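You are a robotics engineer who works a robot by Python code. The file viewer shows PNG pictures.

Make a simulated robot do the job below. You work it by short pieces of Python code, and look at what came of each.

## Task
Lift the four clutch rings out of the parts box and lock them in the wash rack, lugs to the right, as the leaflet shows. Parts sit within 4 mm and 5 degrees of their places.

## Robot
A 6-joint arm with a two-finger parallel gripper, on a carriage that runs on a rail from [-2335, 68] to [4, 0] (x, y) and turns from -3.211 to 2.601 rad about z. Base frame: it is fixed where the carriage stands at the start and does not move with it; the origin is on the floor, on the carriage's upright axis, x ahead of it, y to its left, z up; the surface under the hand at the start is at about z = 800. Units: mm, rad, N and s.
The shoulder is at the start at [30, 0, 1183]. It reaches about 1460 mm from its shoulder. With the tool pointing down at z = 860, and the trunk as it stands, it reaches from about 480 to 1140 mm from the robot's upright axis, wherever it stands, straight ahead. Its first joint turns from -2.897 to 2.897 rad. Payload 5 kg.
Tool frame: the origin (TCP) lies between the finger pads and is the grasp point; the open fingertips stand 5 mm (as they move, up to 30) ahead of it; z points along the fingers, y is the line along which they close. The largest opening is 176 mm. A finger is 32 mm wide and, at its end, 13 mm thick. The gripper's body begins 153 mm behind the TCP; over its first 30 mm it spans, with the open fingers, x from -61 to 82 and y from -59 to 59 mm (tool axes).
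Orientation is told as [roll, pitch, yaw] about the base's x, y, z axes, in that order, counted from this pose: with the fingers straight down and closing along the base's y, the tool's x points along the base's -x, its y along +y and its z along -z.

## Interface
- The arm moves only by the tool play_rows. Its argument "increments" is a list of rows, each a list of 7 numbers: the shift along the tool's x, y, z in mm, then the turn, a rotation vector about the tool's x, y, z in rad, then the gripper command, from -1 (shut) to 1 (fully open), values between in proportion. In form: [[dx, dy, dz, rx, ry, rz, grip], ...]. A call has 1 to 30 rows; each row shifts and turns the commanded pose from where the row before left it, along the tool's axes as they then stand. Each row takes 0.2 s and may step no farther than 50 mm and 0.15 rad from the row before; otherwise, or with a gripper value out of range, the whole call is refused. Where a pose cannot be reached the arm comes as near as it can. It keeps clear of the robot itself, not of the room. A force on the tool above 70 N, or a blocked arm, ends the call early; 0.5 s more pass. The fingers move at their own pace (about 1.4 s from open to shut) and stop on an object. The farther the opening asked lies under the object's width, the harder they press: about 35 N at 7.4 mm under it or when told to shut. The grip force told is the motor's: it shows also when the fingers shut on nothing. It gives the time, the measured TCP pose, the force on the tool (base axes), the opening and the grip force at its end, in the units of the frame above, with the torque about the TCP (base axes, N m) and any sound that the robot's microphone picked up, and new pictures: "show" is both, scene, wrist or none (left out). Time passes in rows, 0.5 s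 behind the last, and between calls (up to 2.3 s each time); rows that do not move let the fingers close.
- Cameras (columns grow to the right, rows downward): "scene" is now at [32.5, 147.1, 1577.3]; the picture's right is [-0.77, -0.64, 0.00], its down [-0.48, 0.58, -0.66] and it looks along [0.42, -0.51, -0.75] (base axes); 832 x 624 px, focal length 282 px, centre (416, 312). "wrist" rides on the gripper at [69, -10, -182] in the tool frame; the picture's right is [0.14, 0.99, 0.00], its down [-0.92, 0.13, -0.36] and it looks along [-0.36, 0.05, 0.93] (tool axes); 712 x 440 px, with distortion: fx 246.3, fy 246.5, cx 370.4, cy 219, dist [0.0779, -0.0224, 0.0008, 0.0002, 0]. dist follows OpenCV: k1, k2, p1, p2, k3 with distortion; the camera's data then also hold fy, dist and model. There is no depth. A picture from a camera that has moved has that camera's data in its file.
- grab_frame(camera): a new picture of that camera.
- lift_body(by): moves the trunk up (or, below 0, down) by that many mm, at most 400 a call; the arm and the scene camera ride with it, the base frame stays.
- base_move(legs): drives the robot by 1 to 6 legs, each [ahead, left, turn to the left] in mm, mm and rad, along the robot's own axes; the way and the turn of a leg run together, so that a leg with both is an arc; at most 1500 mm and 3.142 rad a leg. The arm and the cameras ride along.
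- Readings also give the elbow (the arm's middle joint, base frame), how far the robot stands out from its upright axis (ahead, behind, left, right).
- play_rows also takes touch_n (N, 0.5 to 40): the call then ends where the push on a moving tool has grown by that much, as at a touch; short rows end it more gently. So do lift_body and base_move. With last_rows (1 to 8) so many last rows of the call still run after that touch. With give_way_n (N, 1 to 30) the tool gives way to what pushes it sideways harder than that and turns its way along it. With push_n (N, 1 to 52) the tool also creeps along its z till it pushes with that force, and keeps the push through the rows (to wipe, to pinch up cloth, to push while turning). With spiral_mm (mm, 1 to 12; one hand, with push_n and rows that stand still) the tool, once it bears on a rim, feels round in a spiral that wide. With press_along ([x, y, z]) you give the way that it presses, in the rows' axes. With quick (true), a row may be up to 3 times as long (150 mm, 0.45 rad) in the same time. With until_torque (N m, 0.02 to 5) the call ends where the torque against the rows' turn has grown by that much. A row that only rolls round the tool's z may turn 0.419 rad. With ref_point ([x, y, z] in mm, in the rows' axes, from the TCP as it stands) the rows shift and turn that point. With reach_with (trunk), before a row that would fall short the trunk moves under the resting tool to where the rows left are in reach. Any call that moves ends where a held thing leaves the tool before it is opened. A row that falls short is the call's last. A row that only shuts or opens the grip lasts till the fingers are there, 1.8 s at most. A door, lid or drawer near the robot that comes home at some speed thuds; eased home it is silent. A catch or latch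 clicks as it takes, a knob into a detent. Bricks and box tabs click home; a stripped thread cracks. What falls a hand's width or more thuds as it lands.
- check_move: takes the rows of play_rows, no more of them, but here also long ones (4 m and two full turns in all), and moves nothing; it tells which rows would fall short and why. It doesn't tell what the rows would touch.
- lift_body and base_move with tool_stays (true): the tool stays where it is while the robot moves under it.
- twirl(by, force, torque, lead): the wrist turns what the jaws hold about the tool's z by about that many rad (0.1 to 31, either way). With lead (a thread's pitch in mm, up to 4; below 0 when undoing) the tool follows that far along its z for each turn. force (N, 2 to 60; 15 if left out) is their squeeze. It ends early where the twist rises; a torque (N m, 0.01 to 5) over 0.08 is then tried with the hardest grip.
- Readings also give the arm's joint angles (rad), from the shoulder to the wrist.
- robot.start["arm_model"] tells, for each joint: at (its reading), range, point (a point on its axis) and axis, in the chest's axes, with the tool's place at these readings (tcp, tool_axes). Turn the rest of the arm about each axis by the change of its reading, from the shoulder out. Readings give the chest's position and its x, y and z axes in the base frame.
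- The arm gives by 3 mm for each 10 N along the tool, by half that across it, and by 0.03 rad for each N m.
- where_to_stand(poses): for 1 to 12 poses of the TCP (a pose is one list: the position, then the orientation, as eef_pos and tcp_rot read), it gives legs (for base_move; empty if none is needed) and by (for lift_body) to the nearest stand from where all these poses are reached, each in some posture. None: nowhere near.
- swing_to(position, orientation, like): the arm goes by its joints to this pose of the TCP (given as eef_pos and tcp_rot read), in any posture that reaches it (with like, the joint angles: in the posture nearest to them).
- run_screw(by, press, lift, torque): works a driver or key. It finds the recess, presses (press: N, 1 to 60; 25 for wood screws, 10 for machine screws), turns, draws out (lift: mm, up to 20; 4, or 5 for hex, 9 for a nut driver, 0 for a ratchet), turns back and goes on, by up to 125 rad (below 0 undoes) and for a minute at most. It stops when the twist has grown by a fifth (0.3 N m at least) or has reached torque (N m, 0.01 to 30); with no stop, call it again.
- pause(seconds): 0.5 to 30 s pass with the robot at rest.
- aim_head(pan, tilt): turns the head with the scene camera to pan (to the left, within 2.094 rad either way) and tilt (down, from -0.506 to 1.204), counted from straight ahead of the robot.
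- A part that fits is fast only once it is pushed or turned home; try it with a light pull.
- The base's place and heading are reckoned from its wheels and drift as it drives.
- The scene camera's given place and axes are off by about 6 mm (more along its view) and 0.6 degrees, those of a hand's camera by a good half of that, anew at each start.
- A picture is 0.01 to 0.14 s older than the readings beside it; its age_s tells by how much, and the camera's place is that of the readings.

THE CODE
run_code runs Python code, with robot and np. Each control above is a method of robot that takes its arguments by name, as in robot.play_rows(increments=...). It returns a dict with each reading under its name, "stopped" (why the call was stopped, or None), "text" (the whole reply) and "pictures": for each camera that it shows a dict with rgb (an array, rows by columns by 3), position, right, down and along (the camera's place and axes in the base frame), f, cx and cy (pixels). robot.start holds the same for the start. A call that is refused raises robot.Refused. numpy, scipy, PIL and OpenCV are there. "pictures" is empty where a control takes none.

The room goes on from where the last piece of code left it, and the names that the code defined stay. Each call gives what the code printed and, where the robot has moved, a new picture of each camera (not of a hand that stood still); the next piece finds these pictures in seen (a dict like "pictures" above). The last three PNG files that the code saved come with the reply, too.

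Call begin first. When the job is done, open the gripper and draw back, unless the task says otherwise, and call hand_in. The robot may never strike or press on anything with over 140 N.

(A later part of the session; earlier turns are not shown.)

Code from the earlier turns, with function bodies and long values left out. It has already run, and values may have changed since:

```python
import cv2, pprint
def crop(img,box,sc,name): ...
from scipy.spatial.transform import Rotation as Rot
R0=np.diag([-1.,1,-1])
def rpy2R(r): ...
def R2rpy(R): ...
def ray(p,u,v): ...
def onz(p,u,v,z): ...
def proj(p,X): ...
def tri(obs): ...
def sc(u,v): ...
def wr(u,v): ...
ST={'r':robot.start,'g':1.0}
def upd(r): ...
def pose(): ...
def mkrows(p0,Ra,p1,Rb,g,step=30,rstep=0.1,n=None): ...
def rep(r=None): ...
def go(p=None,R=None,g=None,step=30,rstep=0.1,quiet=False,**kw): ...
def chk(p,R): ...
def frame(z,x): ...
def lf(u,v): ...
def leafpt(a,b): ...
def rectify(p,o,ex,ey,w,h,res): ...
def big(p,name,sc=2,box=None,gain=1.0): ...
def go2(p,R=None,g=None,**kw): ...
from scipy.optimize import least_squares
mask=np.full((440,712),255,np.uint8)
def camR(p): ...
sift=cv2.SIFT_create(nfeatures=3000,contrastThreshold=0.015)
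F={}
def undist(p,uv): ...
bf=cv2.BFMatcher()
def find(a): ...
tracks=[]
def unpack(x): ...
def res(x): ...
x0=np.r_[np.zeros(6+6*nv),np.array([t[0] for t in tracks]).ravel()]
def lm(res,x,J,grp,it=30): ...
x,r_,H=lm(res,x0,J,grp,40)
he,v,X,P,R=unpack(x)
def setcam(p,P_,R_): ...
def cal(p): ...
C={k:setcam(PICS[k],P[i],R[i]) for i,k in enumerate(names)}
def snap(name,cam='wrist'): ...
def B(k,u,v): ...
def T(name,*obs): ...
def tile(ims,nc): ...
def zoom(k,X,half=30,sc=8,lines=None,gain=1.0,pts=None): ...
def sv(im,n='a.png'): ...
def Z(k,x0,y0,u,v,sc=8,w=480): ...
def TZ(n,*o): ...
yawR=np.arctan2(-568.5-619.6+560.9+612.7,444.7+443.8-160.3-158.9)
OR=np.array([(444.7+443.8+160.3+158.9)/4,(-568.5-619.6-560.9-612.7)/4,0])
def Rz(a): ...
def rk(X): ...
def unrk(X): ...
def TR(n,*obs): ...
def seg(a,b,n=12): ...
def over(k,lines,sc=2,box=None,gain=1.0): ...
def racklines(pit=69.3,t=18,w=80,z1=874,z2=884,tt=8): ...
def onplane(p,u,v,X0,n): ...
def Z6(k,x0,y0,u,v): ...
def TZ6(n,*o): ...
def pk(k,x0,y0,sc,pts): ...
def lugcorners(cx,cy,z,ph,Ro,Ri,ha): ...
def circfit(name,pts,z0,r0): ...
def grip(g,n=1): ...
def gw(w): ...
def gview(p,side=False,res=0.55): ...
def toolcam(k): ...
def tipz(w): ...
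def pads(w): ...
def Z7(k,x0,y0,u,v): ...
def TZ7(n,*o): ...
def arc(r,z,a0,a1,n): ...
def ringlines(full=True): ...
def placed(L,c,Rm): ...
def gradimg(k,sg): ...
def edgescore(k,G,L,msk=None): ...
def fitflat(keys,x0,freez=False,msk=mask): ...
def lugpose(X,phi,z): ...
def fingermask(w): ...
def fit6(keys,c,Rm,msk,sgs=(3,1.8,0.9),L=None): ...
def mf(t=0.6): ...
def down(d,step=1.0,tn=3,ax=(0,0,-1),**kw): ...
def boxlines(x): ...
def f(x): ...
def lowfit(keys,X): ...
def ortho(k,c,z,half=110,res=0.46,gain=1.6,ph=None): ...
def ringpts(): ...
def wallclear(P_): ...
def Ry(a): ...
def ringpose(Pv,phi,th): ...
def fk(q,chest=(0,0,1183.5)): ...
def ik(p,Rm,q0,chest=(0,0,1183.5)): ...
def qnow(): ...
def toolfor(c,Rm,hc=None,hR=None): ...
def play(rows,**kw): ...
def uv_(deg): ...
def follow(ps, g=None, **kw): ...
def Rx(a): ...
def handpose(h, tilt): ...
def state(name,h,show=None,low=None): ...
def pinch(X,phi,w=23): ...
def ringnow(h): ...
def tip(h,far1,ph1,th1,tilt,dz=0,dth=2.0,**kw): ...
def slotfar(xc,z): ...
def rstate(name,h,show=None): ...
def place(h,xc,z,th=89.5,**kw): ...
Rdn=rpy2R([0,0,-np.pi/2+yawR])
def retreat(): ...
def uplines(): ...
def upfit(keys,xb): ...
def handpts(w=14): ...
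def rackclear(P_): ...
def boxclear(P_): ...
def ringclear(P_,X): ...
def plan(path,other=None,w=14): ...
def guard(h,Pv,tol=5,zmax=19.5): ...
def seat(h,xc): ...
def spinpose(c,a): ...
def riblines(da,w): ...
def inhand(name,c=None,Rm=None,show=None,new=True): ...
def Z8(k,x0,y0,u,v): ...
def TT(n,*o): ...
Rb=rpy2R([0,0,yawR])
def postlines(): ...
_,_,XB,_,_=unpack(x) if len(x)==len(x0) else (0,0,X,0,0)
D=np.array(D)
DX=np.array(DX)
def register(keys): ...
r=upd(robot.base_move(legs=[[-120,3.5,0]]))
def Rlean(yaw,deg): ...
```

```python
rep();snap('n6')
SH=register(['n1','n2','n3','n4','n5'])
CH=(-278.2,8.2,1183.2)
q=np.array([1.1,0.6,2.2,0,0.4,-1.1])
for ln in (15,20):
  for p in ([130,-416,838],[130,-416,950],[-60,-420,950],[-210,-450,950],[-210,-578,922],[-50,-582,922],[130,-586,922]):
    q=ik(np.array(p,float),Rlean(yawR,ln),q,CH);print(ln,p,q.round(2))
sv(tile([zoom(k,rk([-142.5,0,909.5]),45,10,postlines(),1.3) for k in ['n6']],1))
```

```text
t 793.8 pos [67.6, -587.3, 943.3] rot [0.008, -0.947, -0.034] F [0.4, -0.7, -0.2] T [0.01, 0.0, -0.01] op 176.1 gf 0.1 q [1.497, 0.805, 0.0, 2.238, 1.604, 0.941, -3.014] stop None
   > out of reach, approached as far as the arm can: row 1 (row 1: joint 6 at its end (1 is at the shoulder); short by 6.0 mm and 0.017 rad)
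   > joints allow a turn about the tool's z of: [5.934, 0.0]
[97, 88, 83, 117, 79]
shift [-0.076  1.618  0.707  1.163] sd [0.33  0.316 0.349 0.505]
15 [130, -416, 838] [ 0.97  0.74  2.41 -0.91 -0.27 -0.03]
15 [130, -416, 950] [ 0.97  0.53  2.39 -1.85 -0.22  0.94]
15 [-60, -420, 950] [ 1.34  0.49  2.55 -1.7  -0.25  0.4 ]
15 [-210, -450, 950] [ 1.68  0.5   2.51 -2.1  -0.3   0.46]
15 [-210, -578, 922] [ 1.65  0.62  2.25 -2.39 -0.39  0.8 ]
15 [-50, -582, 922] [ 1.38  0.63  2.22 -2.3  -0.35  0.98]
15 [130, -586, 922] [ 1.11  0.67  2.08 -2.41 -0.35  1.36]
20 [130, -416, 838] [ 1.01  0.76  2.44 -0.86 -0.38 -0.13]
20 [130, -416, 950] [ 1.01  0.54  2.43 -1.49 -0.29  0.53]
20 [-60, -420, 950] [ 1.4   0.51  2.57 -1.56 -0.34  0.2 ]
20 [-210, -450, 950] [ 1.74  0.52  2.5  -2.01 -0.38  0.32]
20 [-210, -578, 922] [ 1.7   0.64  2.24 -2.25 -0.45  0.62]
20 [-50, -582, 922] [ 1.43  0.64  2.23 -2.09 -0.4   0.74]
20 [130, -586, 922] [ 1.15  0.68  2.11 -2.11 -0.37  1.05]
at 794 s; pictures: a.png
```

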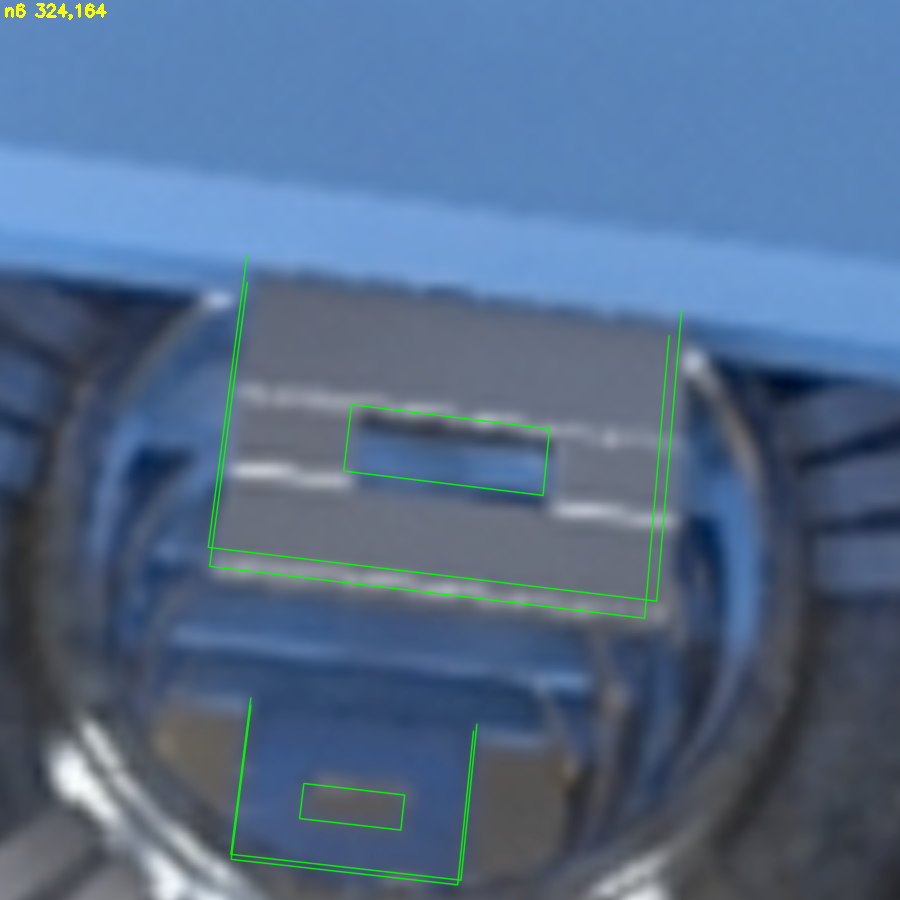

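```python
import inspect
print(pose()); print(qnow()); print(OR,yawR,SH,CH)
print(robot.start['arm_model'])
```

```text
(array([  67.6, -587.3,  943.3]), array([[-0.584,  0.028,  0.811],
       [ 0.02 ,  1.   , -0.02 ],
       [-0.812,  0.005, -0.584]]))
[ 1.497  0.805  2.238  1.604  0.941 -3.014]
[ 301.925 -590.425    0.   ] -0.025464369868609175 [-0.076  1.618  0.707  1.163] (-278.2, 8.2, 1183.2)
{'at': [1.14476, 0.3262, 0.0, 2.13489, -0.00017, 0.6805, -1.14476], 'range': [[-2.86234, 2.86234], [-1.46608, 2.05949], [0.0, 0.0], [0.03491, 2.56563], [-2.86234, 2.86234], [-2.00713, 2.00713], [-3.00197, 3.00197]], 'point': [[30.0, 0.0, -178.0], [30.0, 0.0, 0.0], [55.8, -56.9, 184.6], [133.7, -228.4, 600.9], [187.3, -346.5, 512.2], [270.4, -529.7, 263.6], [270.4, -529.8, 193.6]], 'axis': [[0.0, 0.0, -1.0], [0.9106, 0.4133, 0.0], [0.0, 0.0, 0.0], [0.9106, 0.4133, 0.0], [0.2601, -0.573, -0.7772], [0.9106, 0.4134, -0.0001], [0.0, -0.0001, -1.0]], 'slides': [False, False, False, False, False, False, False], 'tcp': [270.4, -529.8, -69.4], 'tool_axes': [[-1.0, -0.0001, 0.0], [-0.0001, 1.0, -0.0001], [0.0, -0.0001, -1.0]]}
at 794 s; pictures: none, as the robot has not moved
```

```python
def track(ps,q0=None,chest=None,show=True):
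    q=qnow() if q0 is None else np.array(q0);chest=CH if chest is None else chest
    out=[]
    for (p,R) in ps:
        pa,Ra=fk(q,chest)
        rv=Rot.from_matrix(R@Ra.T).as_rotvec()
        for s in np.linspace(0,1,13)[1:]:
            q=ik(pa+(np.array(p)-pa)*s,Rot.from_rotvec(rv*s).as_matrix()@Ra,q,chest)
        out.append(q.copy())
        if show: print(np.round(p),np.round(R2rpy(R),2),np.round(q,2),'err',np.round(np.linalg.norm(fk(q,chest)[0]-p),1))
    return out
yb=np.radians(-1.71)
for L in (0,15,25):
    print('lean',L)
    R=Rlean(yb,L)
    track([((40,-560,1000),Rlean(yb,35)),((60,-520,1000),R),((131,-416,950),R),((131,-416,838),R),((131,-416,960),R),((60,-480,960),R),((-205,-480,960),R),((-205,-578,925),R),((132,-586,925),R)])
```

```text
lean 0
[  40 -560 1000] [-0.   -0.61 -0.03] [ 1.4   0.57  2.27  1.33  0.62 -2.6 ] err 0.0
[  60 -520 1000] [ 0.    0.   -0.03] [ 1.04  0.51  2.16 -0.    0.48 -1.01] err 0.0
[ 131 -416  950] [ 0.    0.   -0.03] [ 0.84  0.55  2.27 -0.    0.32 -0.81] err 0.0
[ 131 -416  838] [ 0.    0.   -0.03] [ 0.84  0.74  2.29 -0.    0.11 -0.81] err 0.0
[ 131 -416  960] [ 0.    0.   -0.03] [ 0.84  0.53  2.27 -0.    0.34 -0.81] err 0.0
[  60 -480  960] [ 0.    0.   -0.03] [ 1.01  0.54  2.25 -0.    0.36 -0.98] err 0.0
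[-205 -480  960] [ 0.    0.   -0.03] [ 1.48  0.48  2.43 -0.    0.23 -1.45] err 0.0
[-205 -578  925] [ 0.    0.   -0.03] [ 1.5   0.6   2.24 -0.    0.3  -1.47] err 0.0
[ 132 -586  925] [ 0.    0.   -0.03] [ 1.    0.69  1.97 -0.    0.48 -0.97] err 0.0
lean 15
[  40 -560 1000] [-0.   -0.61 -0.03] [ 1.4   0.57  2.27  1.33  0.62 -2.6 ] err 0.0
[  60 -520 1000] [-0.   -0.26 -0.03] [ 1.17  0.49  2.25  0.7   0.38 -1.79] err 0.0
[ 131 -416  950] [-0.   -0.26 -0.03] [ 0.96  0.53  2.39  1.29  0.22 -2.2 ] err 0.0
[ 131 -416  838] [-0.   -0.26 -0.03] [ 0.96  0.74  2.41  2.24  0.27 -3.17] err 0.0
[ 131 -416  960] [-0.   -0.26 -0.03] [ 0.96  0.51  2.39  1.2   0.23 -2.1 ] err 0.0
[  60 -480  960] [-0.   -0.26 -0.03] [ 1.14  0.52  2.35  1.    0.28 -2.08] err 0.0
[-205 -480  960] [-0.   -0.26 -0.03] [ 1.66  0.5   2.44  0.89  0.34 -2.49] err 0.0
[-205 -578  925] [-0.   -0.26 -0.03] [ 1.64  0.62  2.25  0.75  0.39 -2.33] err 0.0
[ 132 -586  925] [-0.   -0.26 -0.03] [ 1.11  0.67  2.08  0.73  0.35 -1.76] err 0.0
lean 25
[  40 -560 1000] [-0.   -0.61 -0.03] [ 1.4   0.57  2.27  1.33  0.62 -2.6 ] err 0.0
[  60 -520 1000] [ 0.   -0.44 -0.03] [ 1.26  0.5   2.3   1.17  0.45 -2.34] err 0.0
[ 131 -416  950] [ 0.   -0.44 -0.03] [ 1.05  0.55  2.46  1.85  0.38 -2.85] err 0.0
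[ 131 -416  838] [ 0.   -0.44 -0.03] [ 1.05  0.78  2.47  2.29  0.5  -3.34] err 0.0
[ 131 -416  960] [ 0.   -0.44 -0.03] [ 1.05  0.53  2.46  1.79  0.38 -2.79] err 0.0
[  60 -480  960] [ 0.   -0.44 -0.03] [ 1.24  0.55  2.4   1.5   0.41 -2.66] err 0.0
[-205 -480  960] [ 0.   -0.44 -0.03] [ 1.77  0.54  2.44  1.08  0.49 -2.79] err 0.0
[-205 -578  925] [ 0.   -0.44 -0.03] [ 1.74  0.65  2.24  0.98  0.53 -2.63] err 0.0
[ 132 -586  925] [ 0.   -0.44 -0.03] [ 1.19  0.68  2.14  1.26  0.42 -2.35] err 0.0
at 794 s; pictures: none, as the robot has not moved
```

```python
print(ST['r']['text'])
for dz in (-150,-250):
  for L in (15,20):
    print('lean',L,'dz',dz)
    R=Rlean(yb,L)
    track([((60,-520,1000),R),((131,-416,950),R),((131,-416,838),R),((131,-416,960),R),((60,-480,960),R),((-205,-480,960),R),((-205,-578,925),R),((132,-586,925),R)],q0=[1.17,0.49,2.25,0.7,0.38,-1.79],chest=np.array(CH)+[0,0,dz])
```

```text
t: 793.8
eef_pos: [67.6, -587.3, 943.3]
tcp_rot: [0.008, -0.947, -0.034]
wrist_force: [0.4, -0.7, -0.2]
ft_torque: [0.01, 0.0, -0.01]
opening: 176.1
gripper_force: 0.1
joint angles: [1.497, 0.805, 0.0, 2.238, 1.604, 0.941, -3.014]
elbow: [-210.8, -489.2, 1601.3]
out of reach, approached as far as the arm can: row 1 (row 1: joint 6 at its end (1 is at the shoulder); short by 6.0 mm and 0.017 rad)
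joints allow a turn about the tool's z of: [5.934, 0.0]
trunk travel left (down, up): [-150.0, 200.0]
robot x, y, heading: [-280.9, 7.7, 0.003]
stands out: [519.0, 2289.0, 341.0, 715.0]
chest position: [-279.9, 7.9, 1181.4]
chest axes: [[1.0, 0.0061, 0.0], [-0.0061, 1.0, 0.0001], [0.0, -0.0001, 1.0]]
head pan, tilt: [-0.901, 0.75]
lean 15 dz -150
[  60 -520 1000] [-0.   -0.26 -0.03] [ 1.17  0.28  2.13  0.4   0.65 -1.45] err 0.0
[ 131 -416  950] [-0.   -0.26 -0.03] [ 0.96  0.28  2.3   0.49  0.46 -1.37] err 0.0
[ 131 -416  838] [-0.   -0.26 -0.03] [ 0.96  0.46  2.38  0.97  0.26 -1.87] err 0.0
[ 131 -416  960] [-0.   -0.26 -0.03] [ 0.96  0.27  2.29  0.47  0.48 -1.34] err 0.0
[  60 -480  960] [-0.   -0.26 -0.03] [ 1.14  0.29  2.25  0.47  0.54 -1.51] err 0.0
[-205 -480  960] [-0.   -0.26 -0.03] [ 1.66  0.24  2.34  0.45  0.63 -2.  ] err 0.0
[-205 -578  925] [-0.   -0.26 -0.03] [ 1.64  0.39  2.17  0.45  0.64 -1.98] err 0.0
[ 132 -586  925] [-0.   -0.26 -0.03] [ 1.11  0.47  2.01  0.43  0.58 -1.43] err 0.0
lean 20 dz -150
[  60 -520 1000] [-0.   -0.35 -0.03] [ 1.22  0.28  2.16  0.56  0.64 -1.63] err 0.0
[ 131 -416  950] [-0.   -0.35 -0.03] [ 1.01  0.28  2.33  0.74  0.43 -1.64] err 0.0
[ 131 -416  838] [-0.   -0.35 -0.03] [ 1.01  0.47  2.41  1.36  0.29 -2.3 ] err 0.0
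[ 131 -416  960] [-0.   -0.35 -0.03] [ 1.01  0.26  2.33  0.71  0.45 -1.6 ] err 0.0
[  60 -480  960] [-0.   -0.35 -0.03] [ 1.19  0.29  2.28  0.67  0.53 -1.73] err 0.0
[-205 -480  960] [-0.   -0.35 -0.03] [ 1.72  0.25  2.34  0.58  0.67 -2.16] err 0.0
[-205 -578  925] [-0.   -0.35 -0.03] [ 1.69  0.41  2.17  0.57  0.68 -2.13] err 0.0
[ 132 -586  925] [-0.   -0.35 -0.03] [ 1.15  0.47  2.04  0.62  0.56 -1.64] err 0.0
lean 15 dz -250
[  60 -520 1000] [-0.   -0.26 -0.03] [ 1.17  0.19  2.02  0.32  0.85 -1.34] err 0.0
[ 131 -416  950] [-0.   -0.26 -0.03] [ 0.96  0.16  2.19  0.34  0.67 -1.19] err 0.0
[ 131 -416  838] [-0.   -0.26 -0.03] [ 0.96  0.3   2.31  0.52  0.43 -1.4 ] err 0.0
[ 131 -416  960] [-0.   -0.26 -0.03] [ 0.96  0.15  2.18  0.33  0.69 -1.18] err 0.0
[  60 -480  960] [-0.   -0.26 -0.03] [ 1.14  0.17  2.14  0.35  0.74 -1.36] err 0.0
[-205 -480  960] [-0.   -0.26 -0.03] [ 1.66  0.11  2.22  0.35  0.86 -1.87] err 0.0
[-205 -578  925] [-0.   -0.26 -0.03] [ 1.64  0.27  2.08  0.36  0.83 -1.86] err 0.0
[ 132 -586  925] [-0.   -0.26 -0.03] [ 1.11  0.37  1.92  0.34  0.76 -1.32] err 0.0
lean 20 dz -250
[  60 -520 1000] [-0.   -0.35 -0.03] [ 1.22  0.18  2.05  0.44  0.83 -1.48] err 0.0
[ 131 -416  950] [-0.   -0.35 -0.03] [ 1.01  0.14  2.23  0.5   0.63 -1.37] err 0.0
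[ 131 -416  838] [-0.   -0.35 -0.03] [ 1.01  0.29  2.35  0.78  0.41 -1.69] err 0.0
[ 131 -416  960] [-0.   -0.35 -0.03] [ 1.01  0.13  2.22  0.49  0.65 -1.35] err 0.0
[  60 -480  960] [-0.   -0.35 -0.03] [ 1.19  0.17  2.17  0.49  0.72 -1.52] err 0.0
[-205 -480  960] [-0.   -0.35 -0.03] [ 1.72  0.12  2.23  0.45  0.88 -1.99] err 0.0
[-205 -578  925] [-0.   -0.35 -0.03] [ 1.69  0.29  2.08  0.47  0.86 -1.98] err 0.0
[ 132 -586  925] [-0.   -0.35 -0.03] [ 1.15  0.36  1.96  0.48  0.73 -1.47] err 0.0
at 794 s; pictures: none, as the robot has not moved
```

```python
go((40,-570,1000),Rlean(yb,35),quiet=True)
go((60,-500,1160),Rlean(yb,17))
r=upd(robot.lift_body(by=-140));rep();print(r['text'])
```

```text
t 796.7 pos [58.9, -500.6, 1161.2] rot [-0.005, -0.296, -0.029] F [0.3, -0.5, 0.1] T [0.13, 0.02, 0.01] op 176.1 gf 0.0 q [1.176, 0.244, 0.0, 2.171, 0.447, 0.644, -1.489] stop None
   > joints allow a turn about the tool's z of: [4.538, -1.396]
t 798.9 pos [59.1, -499.3, 1021.5] rot [-0.002, -0.292, -0.022] F [0.5, 0.7, 0.2] T [0.01, -0.02, 0.01] op 176.1 gf 0.1 q [1.178, 0.246, 0.0, 2.169, 0.449, 0.651, -1.499] stop None
t: 798.9
eef_pos: [59.1, -499.3, 1021.5]
tcp_rot: [-0.002, -0.292, -0.022]
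wrist_force: [0.5, 0.7, 0.2]
ft_torque: [0.01, -0.02, 0.01]
opening: 176.1
gripper_force: 0.1
joint angles: [1.178, 0.246, 0.0, 2.169, 0.449, 0.651, -1.499]
elbow: [-172.8, -179.1, 1660.8]
trunk travel left (down, up): [-10.0, 340.0]
robot x, y, heading: [-280.9, 7.7, 0.003]
stands out: [519.0, 2289.0, 341.0, 629.0]
chest position: [-279.7, 8.5, 1044.5]
chest axes: [[1.0, 0.0061, 0.0], [-0.0061, 1.0, 0.0], [0.0, 0.0, 1.0]]
head pan, tilt: [-0.901, 0.75]
at 799 s; pictures: scene, wrist
```

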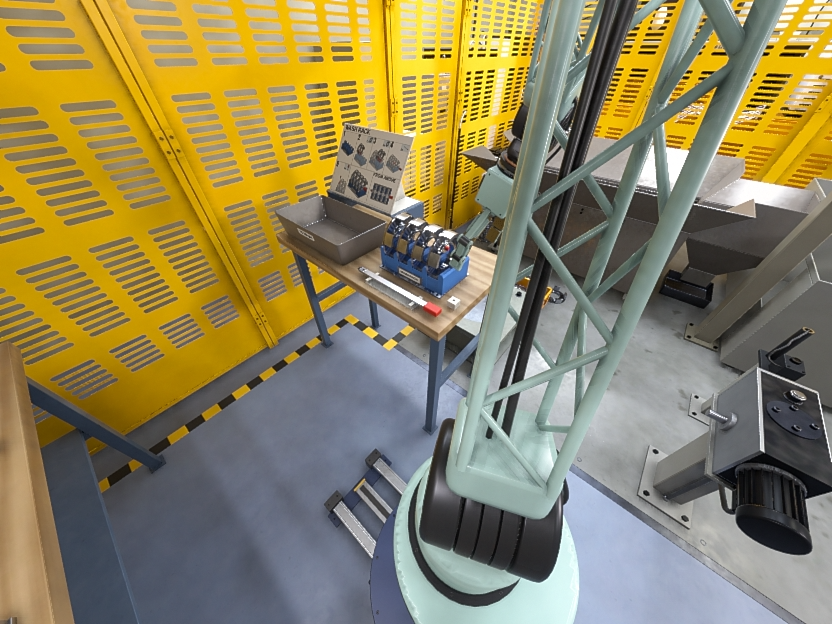

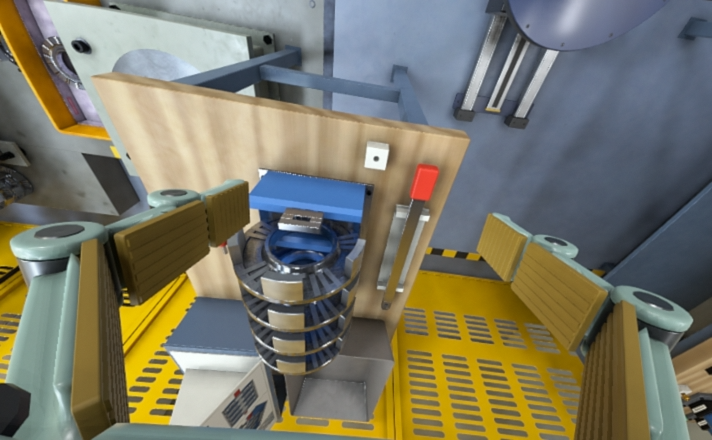

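```python
CH=(-279.7,8.5,1044.5)
go2((100,-416,960),Rlean(yb,17),g=gw(70))
snap('b1')
```

```text
pos [99.7, -416.6, 960.6] rot [0.003, -0.301, -0.03] F [0.7, 0.0, -0.5] op 69.8 q [1.04, 0.262, 0.0, 2.34, 0.62, 0.45, -1.555] None
at 801 s; pictures: scene, wrist
```

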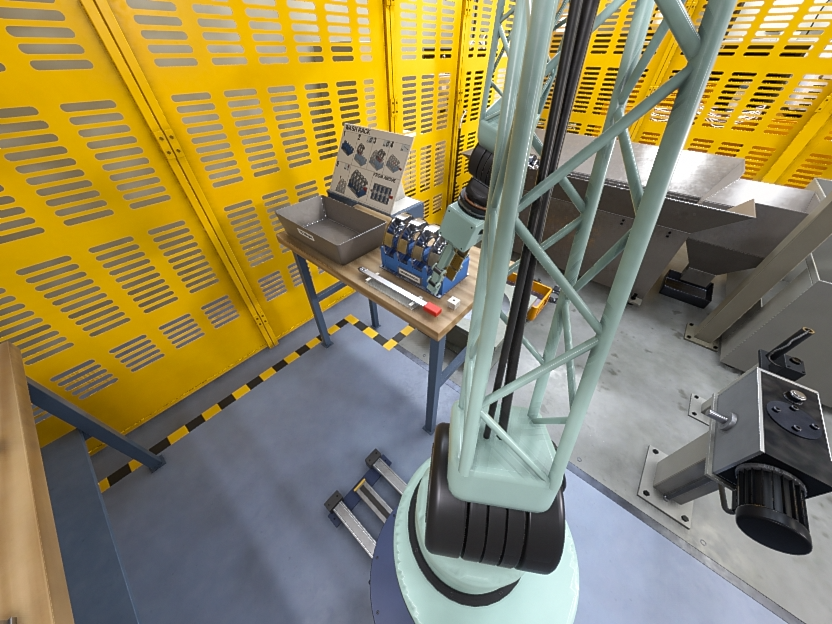

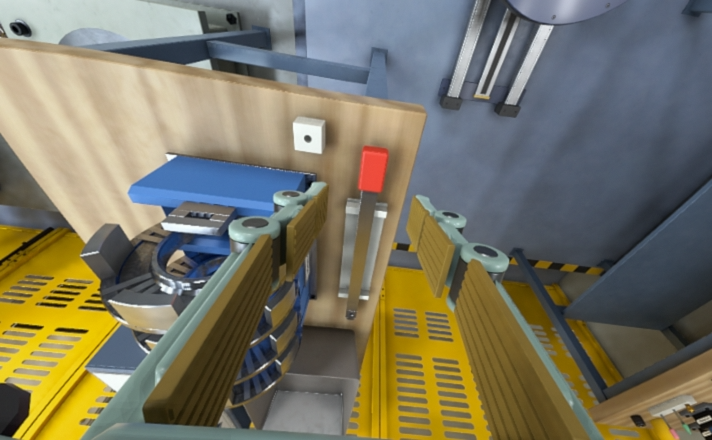

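```python
go2((108,-415,890),Rlean(yb,17));snap('b2')
sh=register(['b1','b2'])
def barlines(o,R):
    # o: centre of the handle's face; R columns: along bar, across, up
    L=[]
    T=lambda P: np.array(P,float)@R.T+o
    for z in (10,-10):
        L.append(T([[0,-15.5,z],[-54.5,-15.5,z],[-54.5,15.5,z],[0,15.5,z],[0,-15.5,z]]))
    L.append(T(np.r_[seg([0,-10.5,2.5],[315.5,-10.5,2.5]),[[328.5,-5.5,1.2],[328.5,5.5,1.2]],seg([315.5,10.5,2.5],[0,10.5,2.5])]))
    a=np.linspace(0,2*np.pi,25);L.append(T(np.c_[303.5+4.9*np.cos(a),4.9*np.sin(a),2.5+0*a]))
    return L
ob=np.array([158.5,-416.3,824])
ob2=(ob-OR)@Rz(sh[3]/1000).T+OR+sh[:3];print(ob2)
Lb=barlines(ob2,Rz(yb+sh[3]/1000))
sv(tile([over('b1',Lb,4,(300,130,440,340)),over('b2',Lb,3,(280,130,467,410))],2))
```

```text
pos [109.0, -415.0, 890.8] rot [-0.002, -0.297, -0.028] F [0.1, 0.1, -0.1] op 69.8 q [1.019, 0.377, 0.0, 2.391, 0.887, 0.318, -1.824] None
[1, 0]
code81:27: RuntimeWarning: invalid value encountered in sqrt
  o=least_squares(f,np.zeros(4+6*len(keys)));print('shift',o.x[:4],'sd',np.sqrt(np.diag(np.linalg.inv(o.jac.T@o.jac))[:4]));return o.x[:4]
shift [ 0.682 -0.19   0.51   0.184] sd [nan nan nan nan]
[ 159.15  -416.516  824.51 ]
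at 802 s; pictures: scene, wrist, a.png
```

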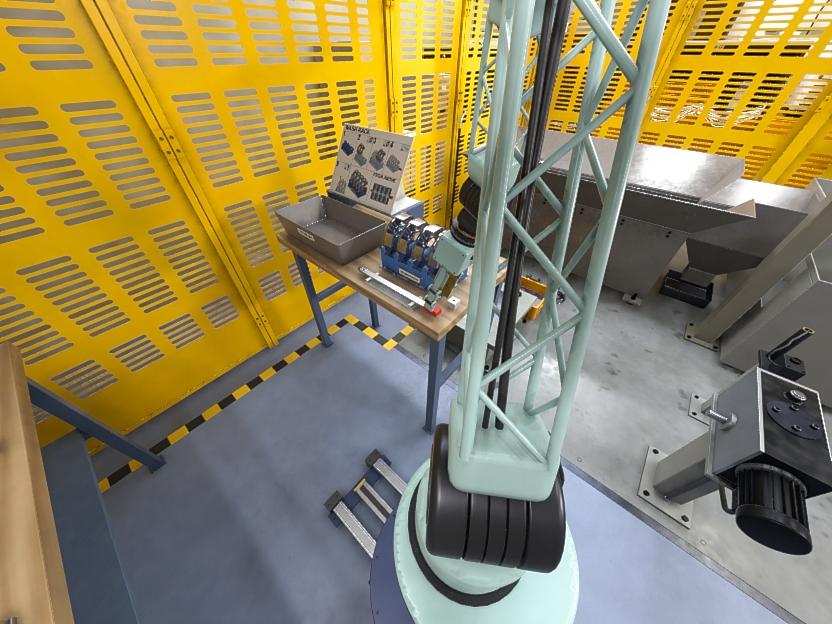

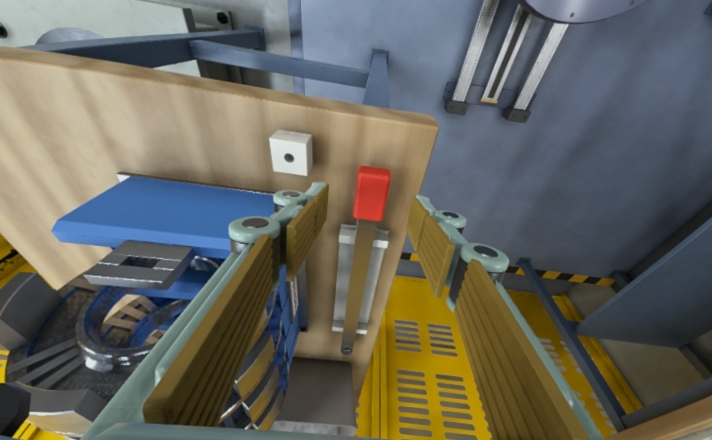

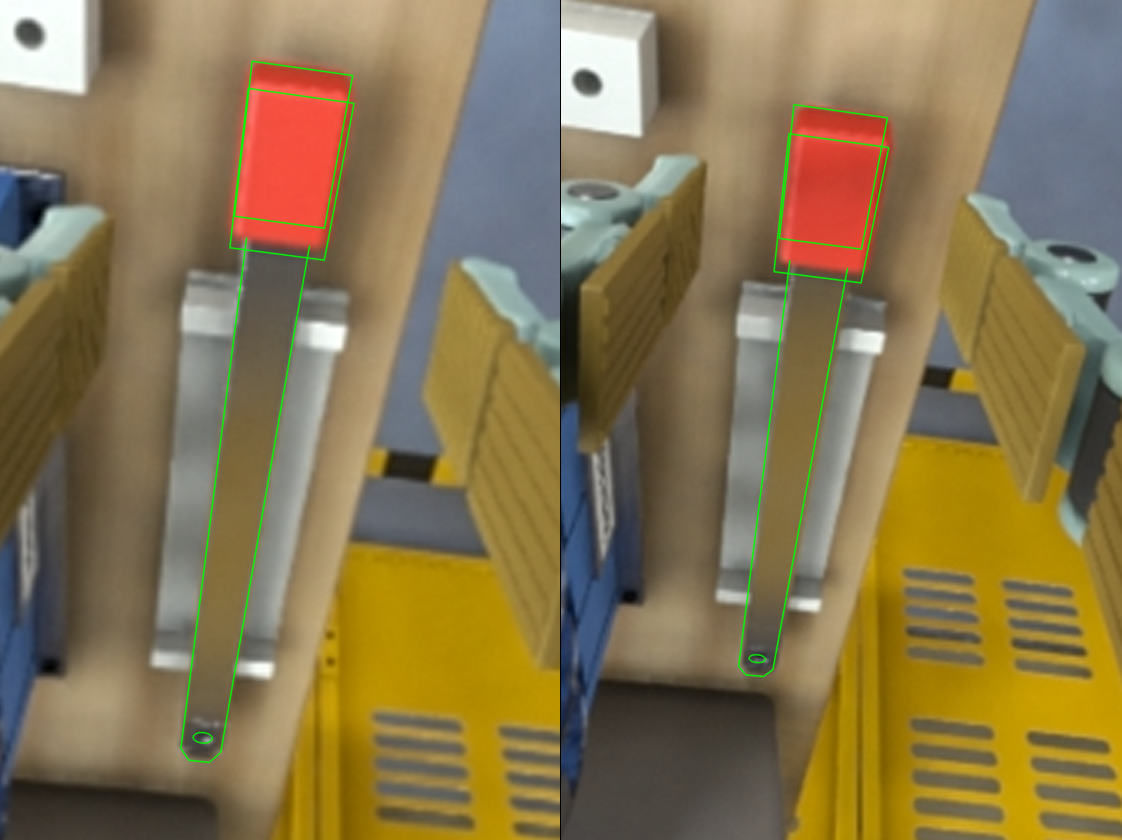

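```python
Rb=Rlean(yb,17)
go2((122,-415.3,862),Rb,g=gw(56))
r=go((130,-415.6,836),Rb,step=3,touch_n=4)
snap('b3')
sv(over('b3',Lb,3,(260,130,480,430)))
```

```text
pos [120.0, -415.0, 863.1] rot [-0.006, -0.296, -0.029] F [-0.6, 0.1, 0.0] op 56.2 q [0.998, 0.433, 0.0, 2.396, 1.063, 0.276, -1.988] None
t 806.3 pos [130.7, -414.2, 835.3] rot [0.003, -0.301, -0.031] F [-0.7, 0.5, 0.5] T [0.01, -0.03, 0.03] op 56.2 gf 0.0 q [0.986, 0.487, 0.0, 2.398, 1.267, 0.258, -2.185] stop None
   > joints allow a turn about the tool's z of: [5.236, -0.873]
at 806 s; pictures: scene, wrist, a.png
```

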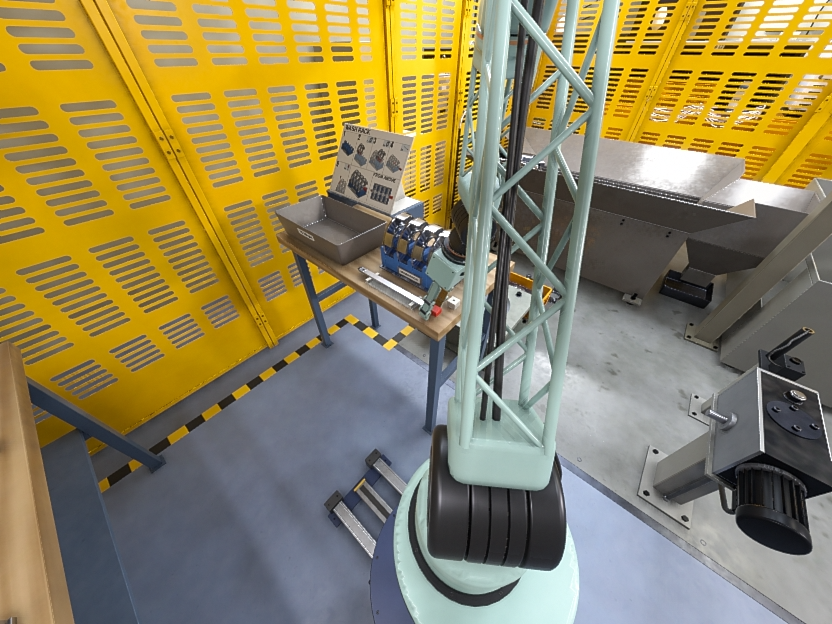

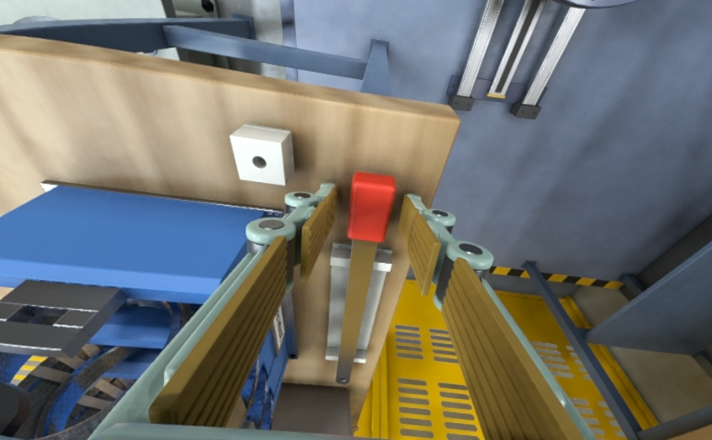

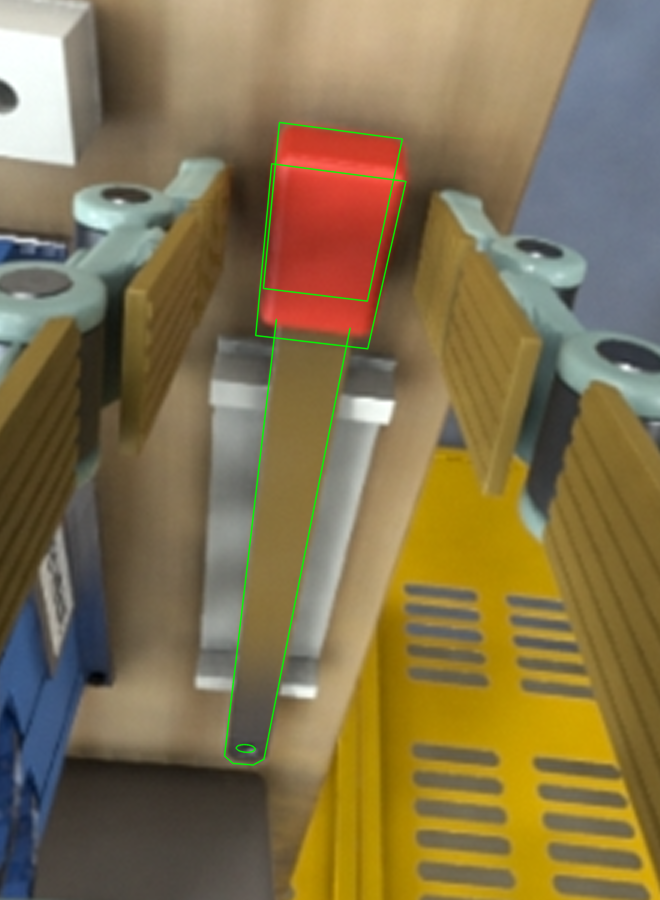

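```python
go((129,-415.6,835),Rb,quiet=True)
F0=mf(1.0);T0=np.array(ST['r']['ft_torque'])
grip(gw(36),2);mf()
grip(-1,3);mf();snap('b4');Pg=pose()
down(8,step=1,tn=0,ax=(0,0,1));mf(1.0);snap('b5')
sv(tile([over('b4',[],3,(300,150,430,420)),over('b5',[],3,(300,150,430,420))],2))
```

```text
mean F [0.03, -0.4, 0.15] T [-0.04, -0.01, -0.04] pos [128.5, -416.1, 834.5] rot [-0.003, -0.297, -0.03] op 56.2 gf 0.1
mean F [-0.04, 0.3, 0.01] T [0.03, 0.02, 0.03] pos [128.5, -416.0, 834.5] rot [-0.003, -0.297, -0.03] op 36.1 gf 0.0
mean F [0.18, -0.01, 0.44] T [0.01, 0.12, -0.1] pos [128.5, -416.0, 834.6] rot [-0.003, -0.294, -0.027] op 31.8 gf 34.7
pos [129.5, -417.9, 841.0] rot [0.003, -0.293, -0.029] F [-0.1, 0.1, -3.2] T [-0.02, -0.08, 0.05] op 31.8 gf 34.4 
mean F [0.04, 0.35, -3.06] T [-0.01, 0.1, 0.06] pos [129.8, -417.4, 842.5] rot [0.003, -0.293, -0.029] op 31.8 gf 34.8
at 815 s; pictures: scene, wrist, a.png
```

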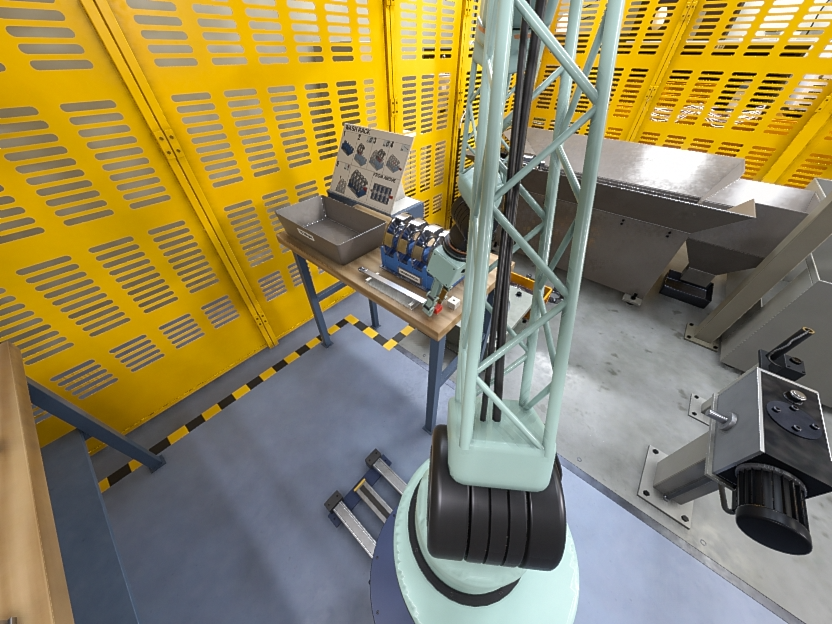

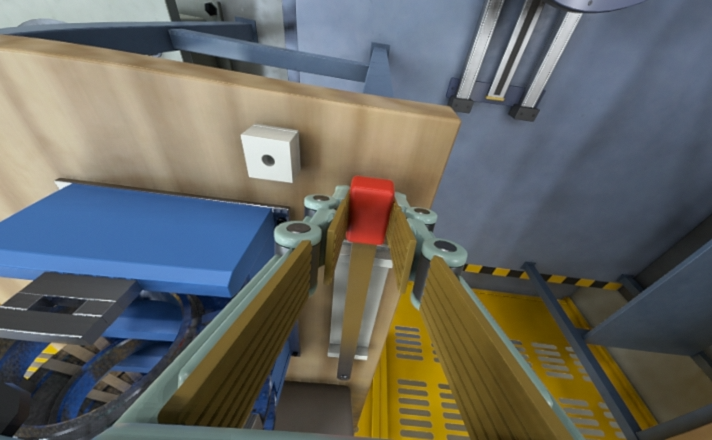

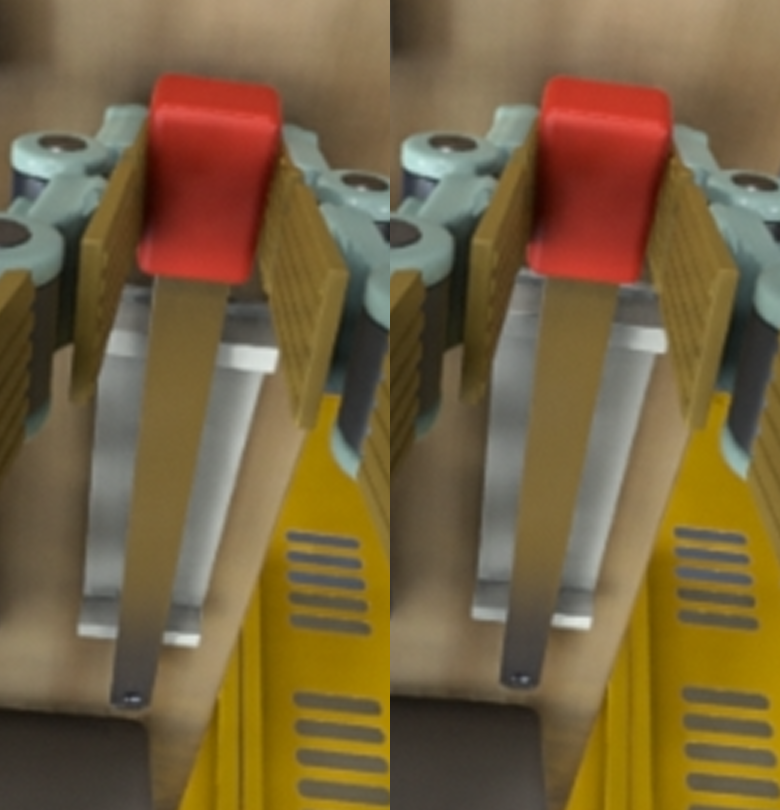

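```python
def mft(n=6):
    Fs=[];Ts=[]
    for i in range(n):
        r=upd(robot.pause(seconds=0.5));Fs.append(r['mean force']);Ts.append(r['ft_torque'])
    F=np.mean(Fs,0);T=np.mean(Ts,0)
    print('F',F.round(2),'T',T.round(3),'+-',(np.std(Ts,0)/np.sqrt(n)).round(3),'pos',r['eef_pos'],r['tcp_rot'],'gf',r['gripper_force']);return F,T
mft(6)
down(8,step=1,tn=0,ax=(0,0,1));mft(6);snap('b6')
sv(tile([over(k,[],3,(300,150,430,420)) for k in ('b4','b5','b6')],3))
```

```text
F [ 0.19  0.17 -3.11] T [-0.008  0.08   0.043] +- [0.017 0.039 0.006] pos [129.8, -417.5, 842.6] [0.003, -0.294, -0.029] gf 34.7
pos [129.8, -417.3, 851.7] rot [0.004, -0.29, -0.027] F [1.0, 0.9, -2.9] T [-0.01, 0.19, 0.05] op 31.8 gf 34.5 
F [-0.01  0.14 -3.22] T [-0.002  0.077  0.052] +- [0.009 0.03  0.011] pos [129.8, -417.4, 852.0] [0.004, -0.294, -0.031] gf 34.6
at 823 s; pictures: scene, wrist, a.png
```

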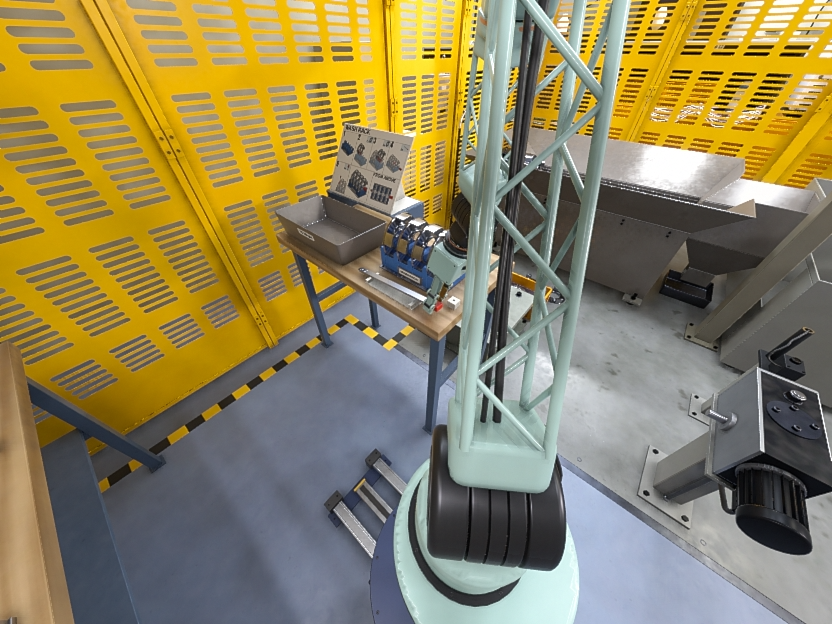

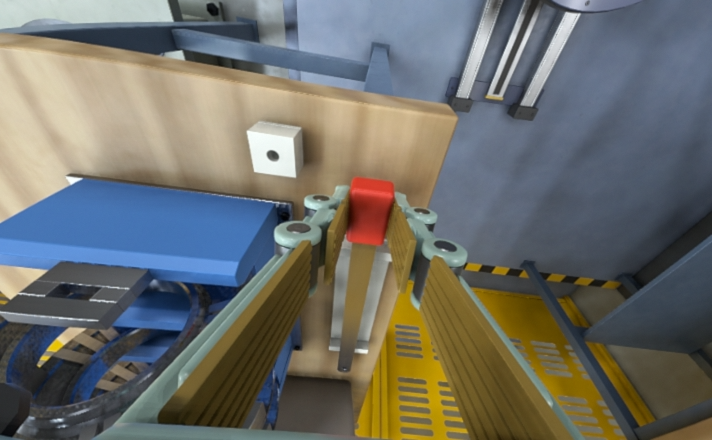

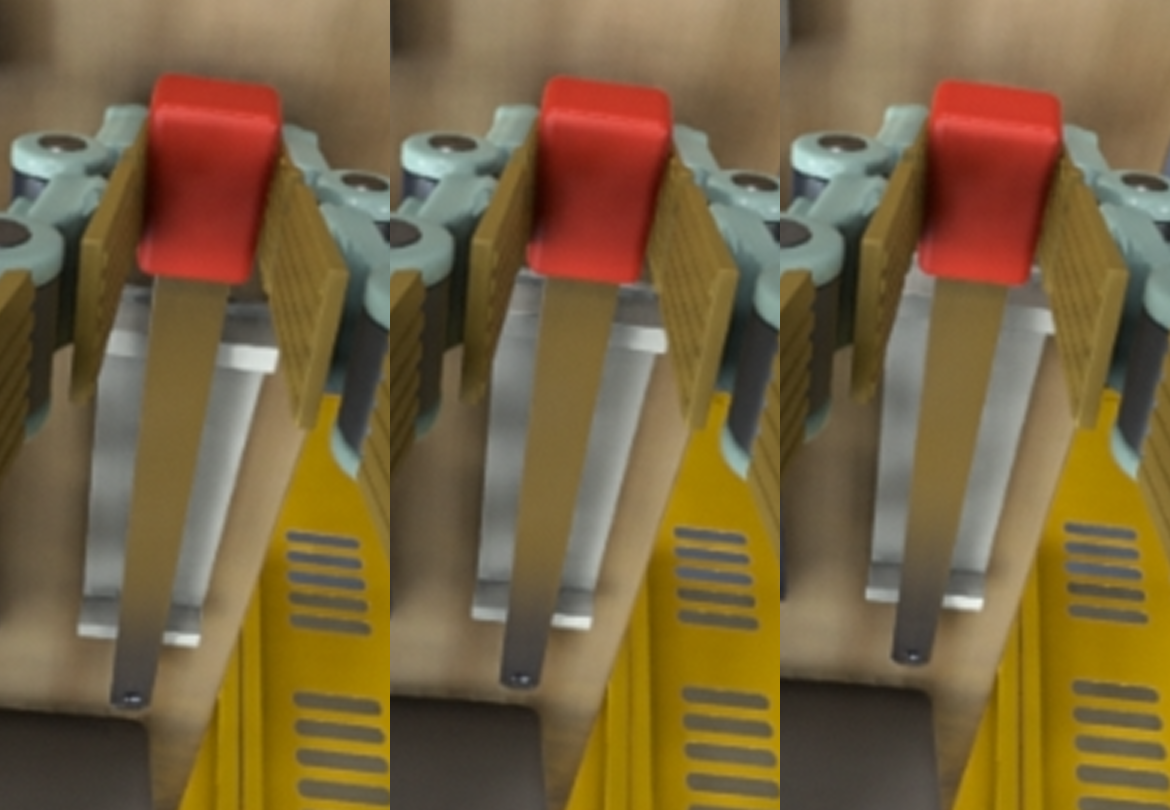

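```python
down(10,step=1,tn=0,ax=(0,0,-1));mft(6)
go((128.5,-416.0,837),Rb,step=1,quiet=True);mft(2)
down(2,step=1,tn=0,ax=(0,0,-1));mft(2)
snap('b7')
sv(tile([over(k,[],3,(300,150,430,420)) for k in ('b4','b6','b7')],3))
```

```text
pos [128.5, -416.6, 839.9] rot [0.003, -0.297, -0.032] F [0.9, -0.7, -2.0] T [-0.01, -0.17, -0.03] op 31.8 gf 35.5 
F [ 0.14 -0.18 -2.89] T [-0.027  0.008 -0.025] +- [0.008 0.034 0.007] pos [128.4, -416.4, 839.5] [0.004, -0.296, -0.032] gf 34.8
F [-0.2  -0.22 -2.71] T [0.015 0.03  0.015] +- [0.004 0.021 0.018] pos [129.5, -417.2, 836.7] [0.005, -0.296, -0.03] gf 34.8
pos [129.6, -417.2, 835.6] rot [0.002, -0.299, -0.033] F [-0.7, -0.1, -2.3] T [0.01, -0.01, -0.06] op 31.8 gf 34.7 
F [-0.08 -0.1  -2.68] T [-0.03   0.005 -0.04 ] +- [0.    0.004 0.007] pos [129.7, -417.1, 835.4] [0.003, -0.296, -0.032] gf 34.1
at 832 s; pictures: scene, wrist, a.png
```

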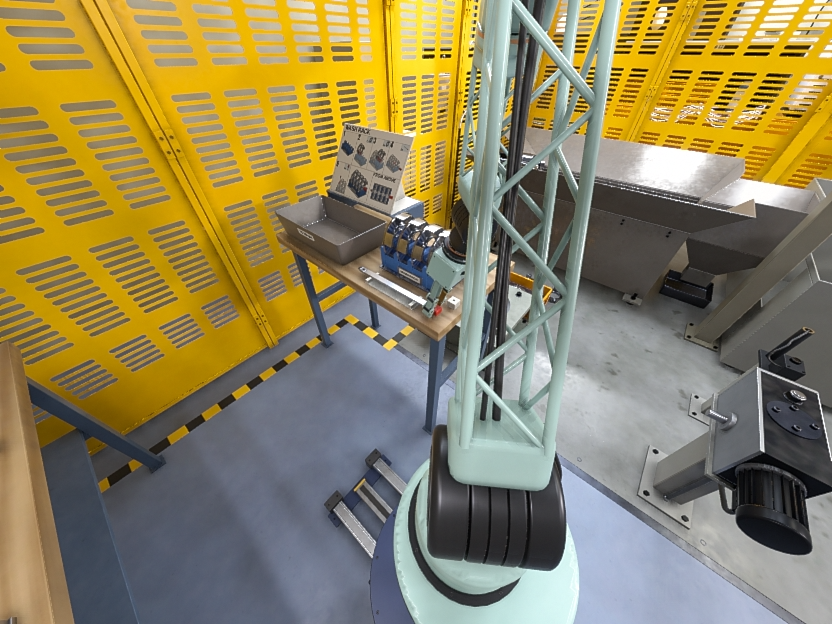

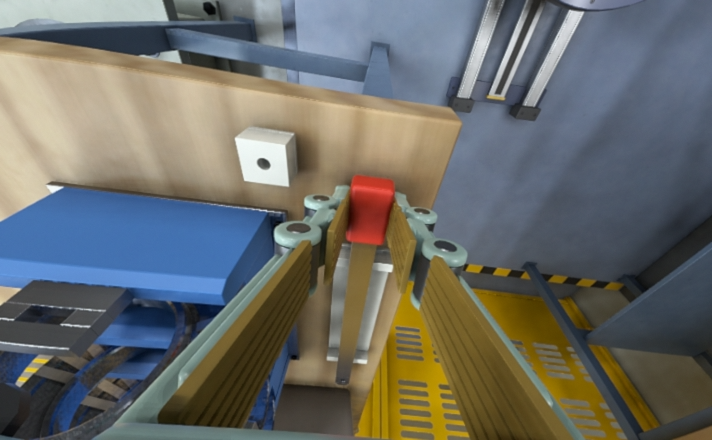

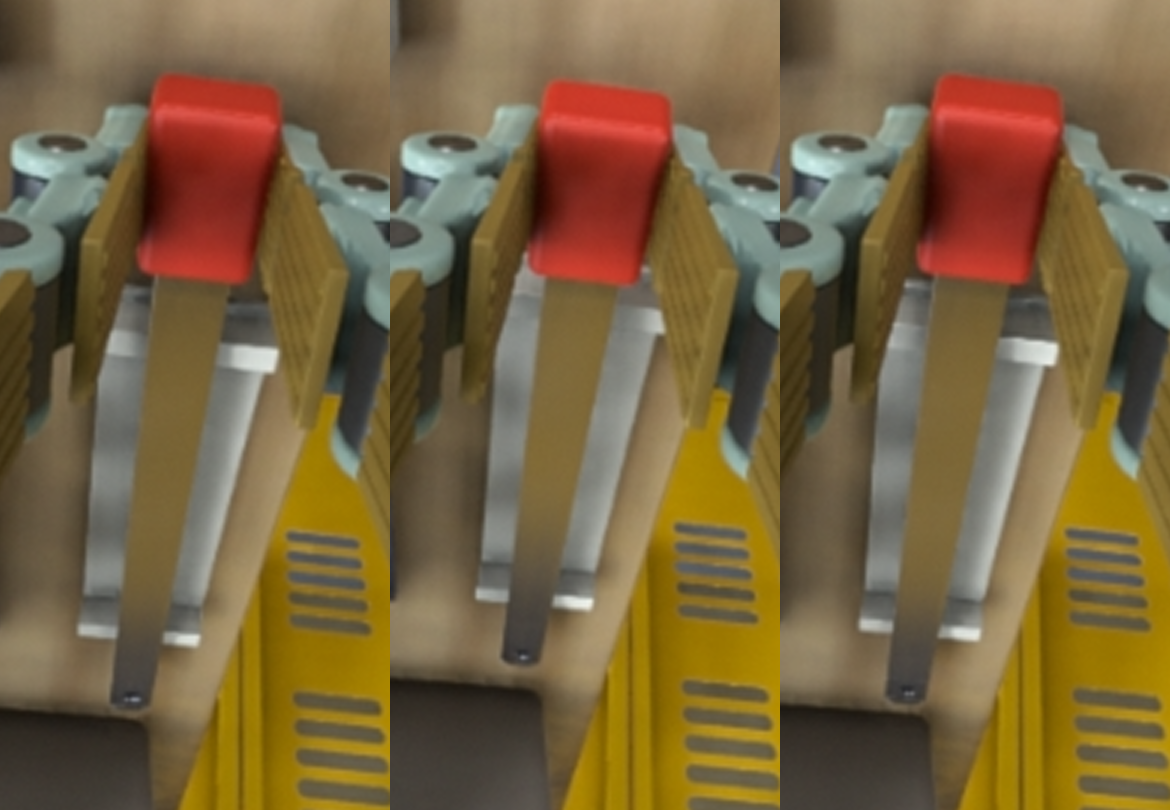

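```python
down(1,step=1,tn=0,ax=(0,0,-1))
grip(gw(56),3)
go((125,-416,900),Rb,quiet=True)
go2((230,-418,905),Rlean(yb,0));snap('b8')
go2((330,-400,905),Rlean(yb,0));snap('b9')
sv(tile([big('b8') if False else over('b8',[],3,(280,130,480,430)),over('b9',[],3,(250,40,450,340))],2))
```

```text
pos [129.3, -415.9, 834.6] rot [0.001, -0.299, -0.031] F [-0.2, 0.0, -3.1] T [-0.1, -0.05, -0.05] op 31.8 gf 34.7 
pos [230.9, -419.1, 905.8] rot [-0.001, -0.009, -0.03] F [0.3, -0.7, -0.3] op 55.4 q [0.735, 0.475, 0.0, 2.065, 0.01, 0.597, -0.707] None
pos [328.4, -400.3, 905.9] rot [-0.003, -0.001, -0.031] F [0.4, 0.8, -0.6] op 55.0 q [0.621, 0.546, 0.0, 1.911, 0.0, 0.681, -0.585] None
at 838 s; pictures: scene, wrist, a.png
```

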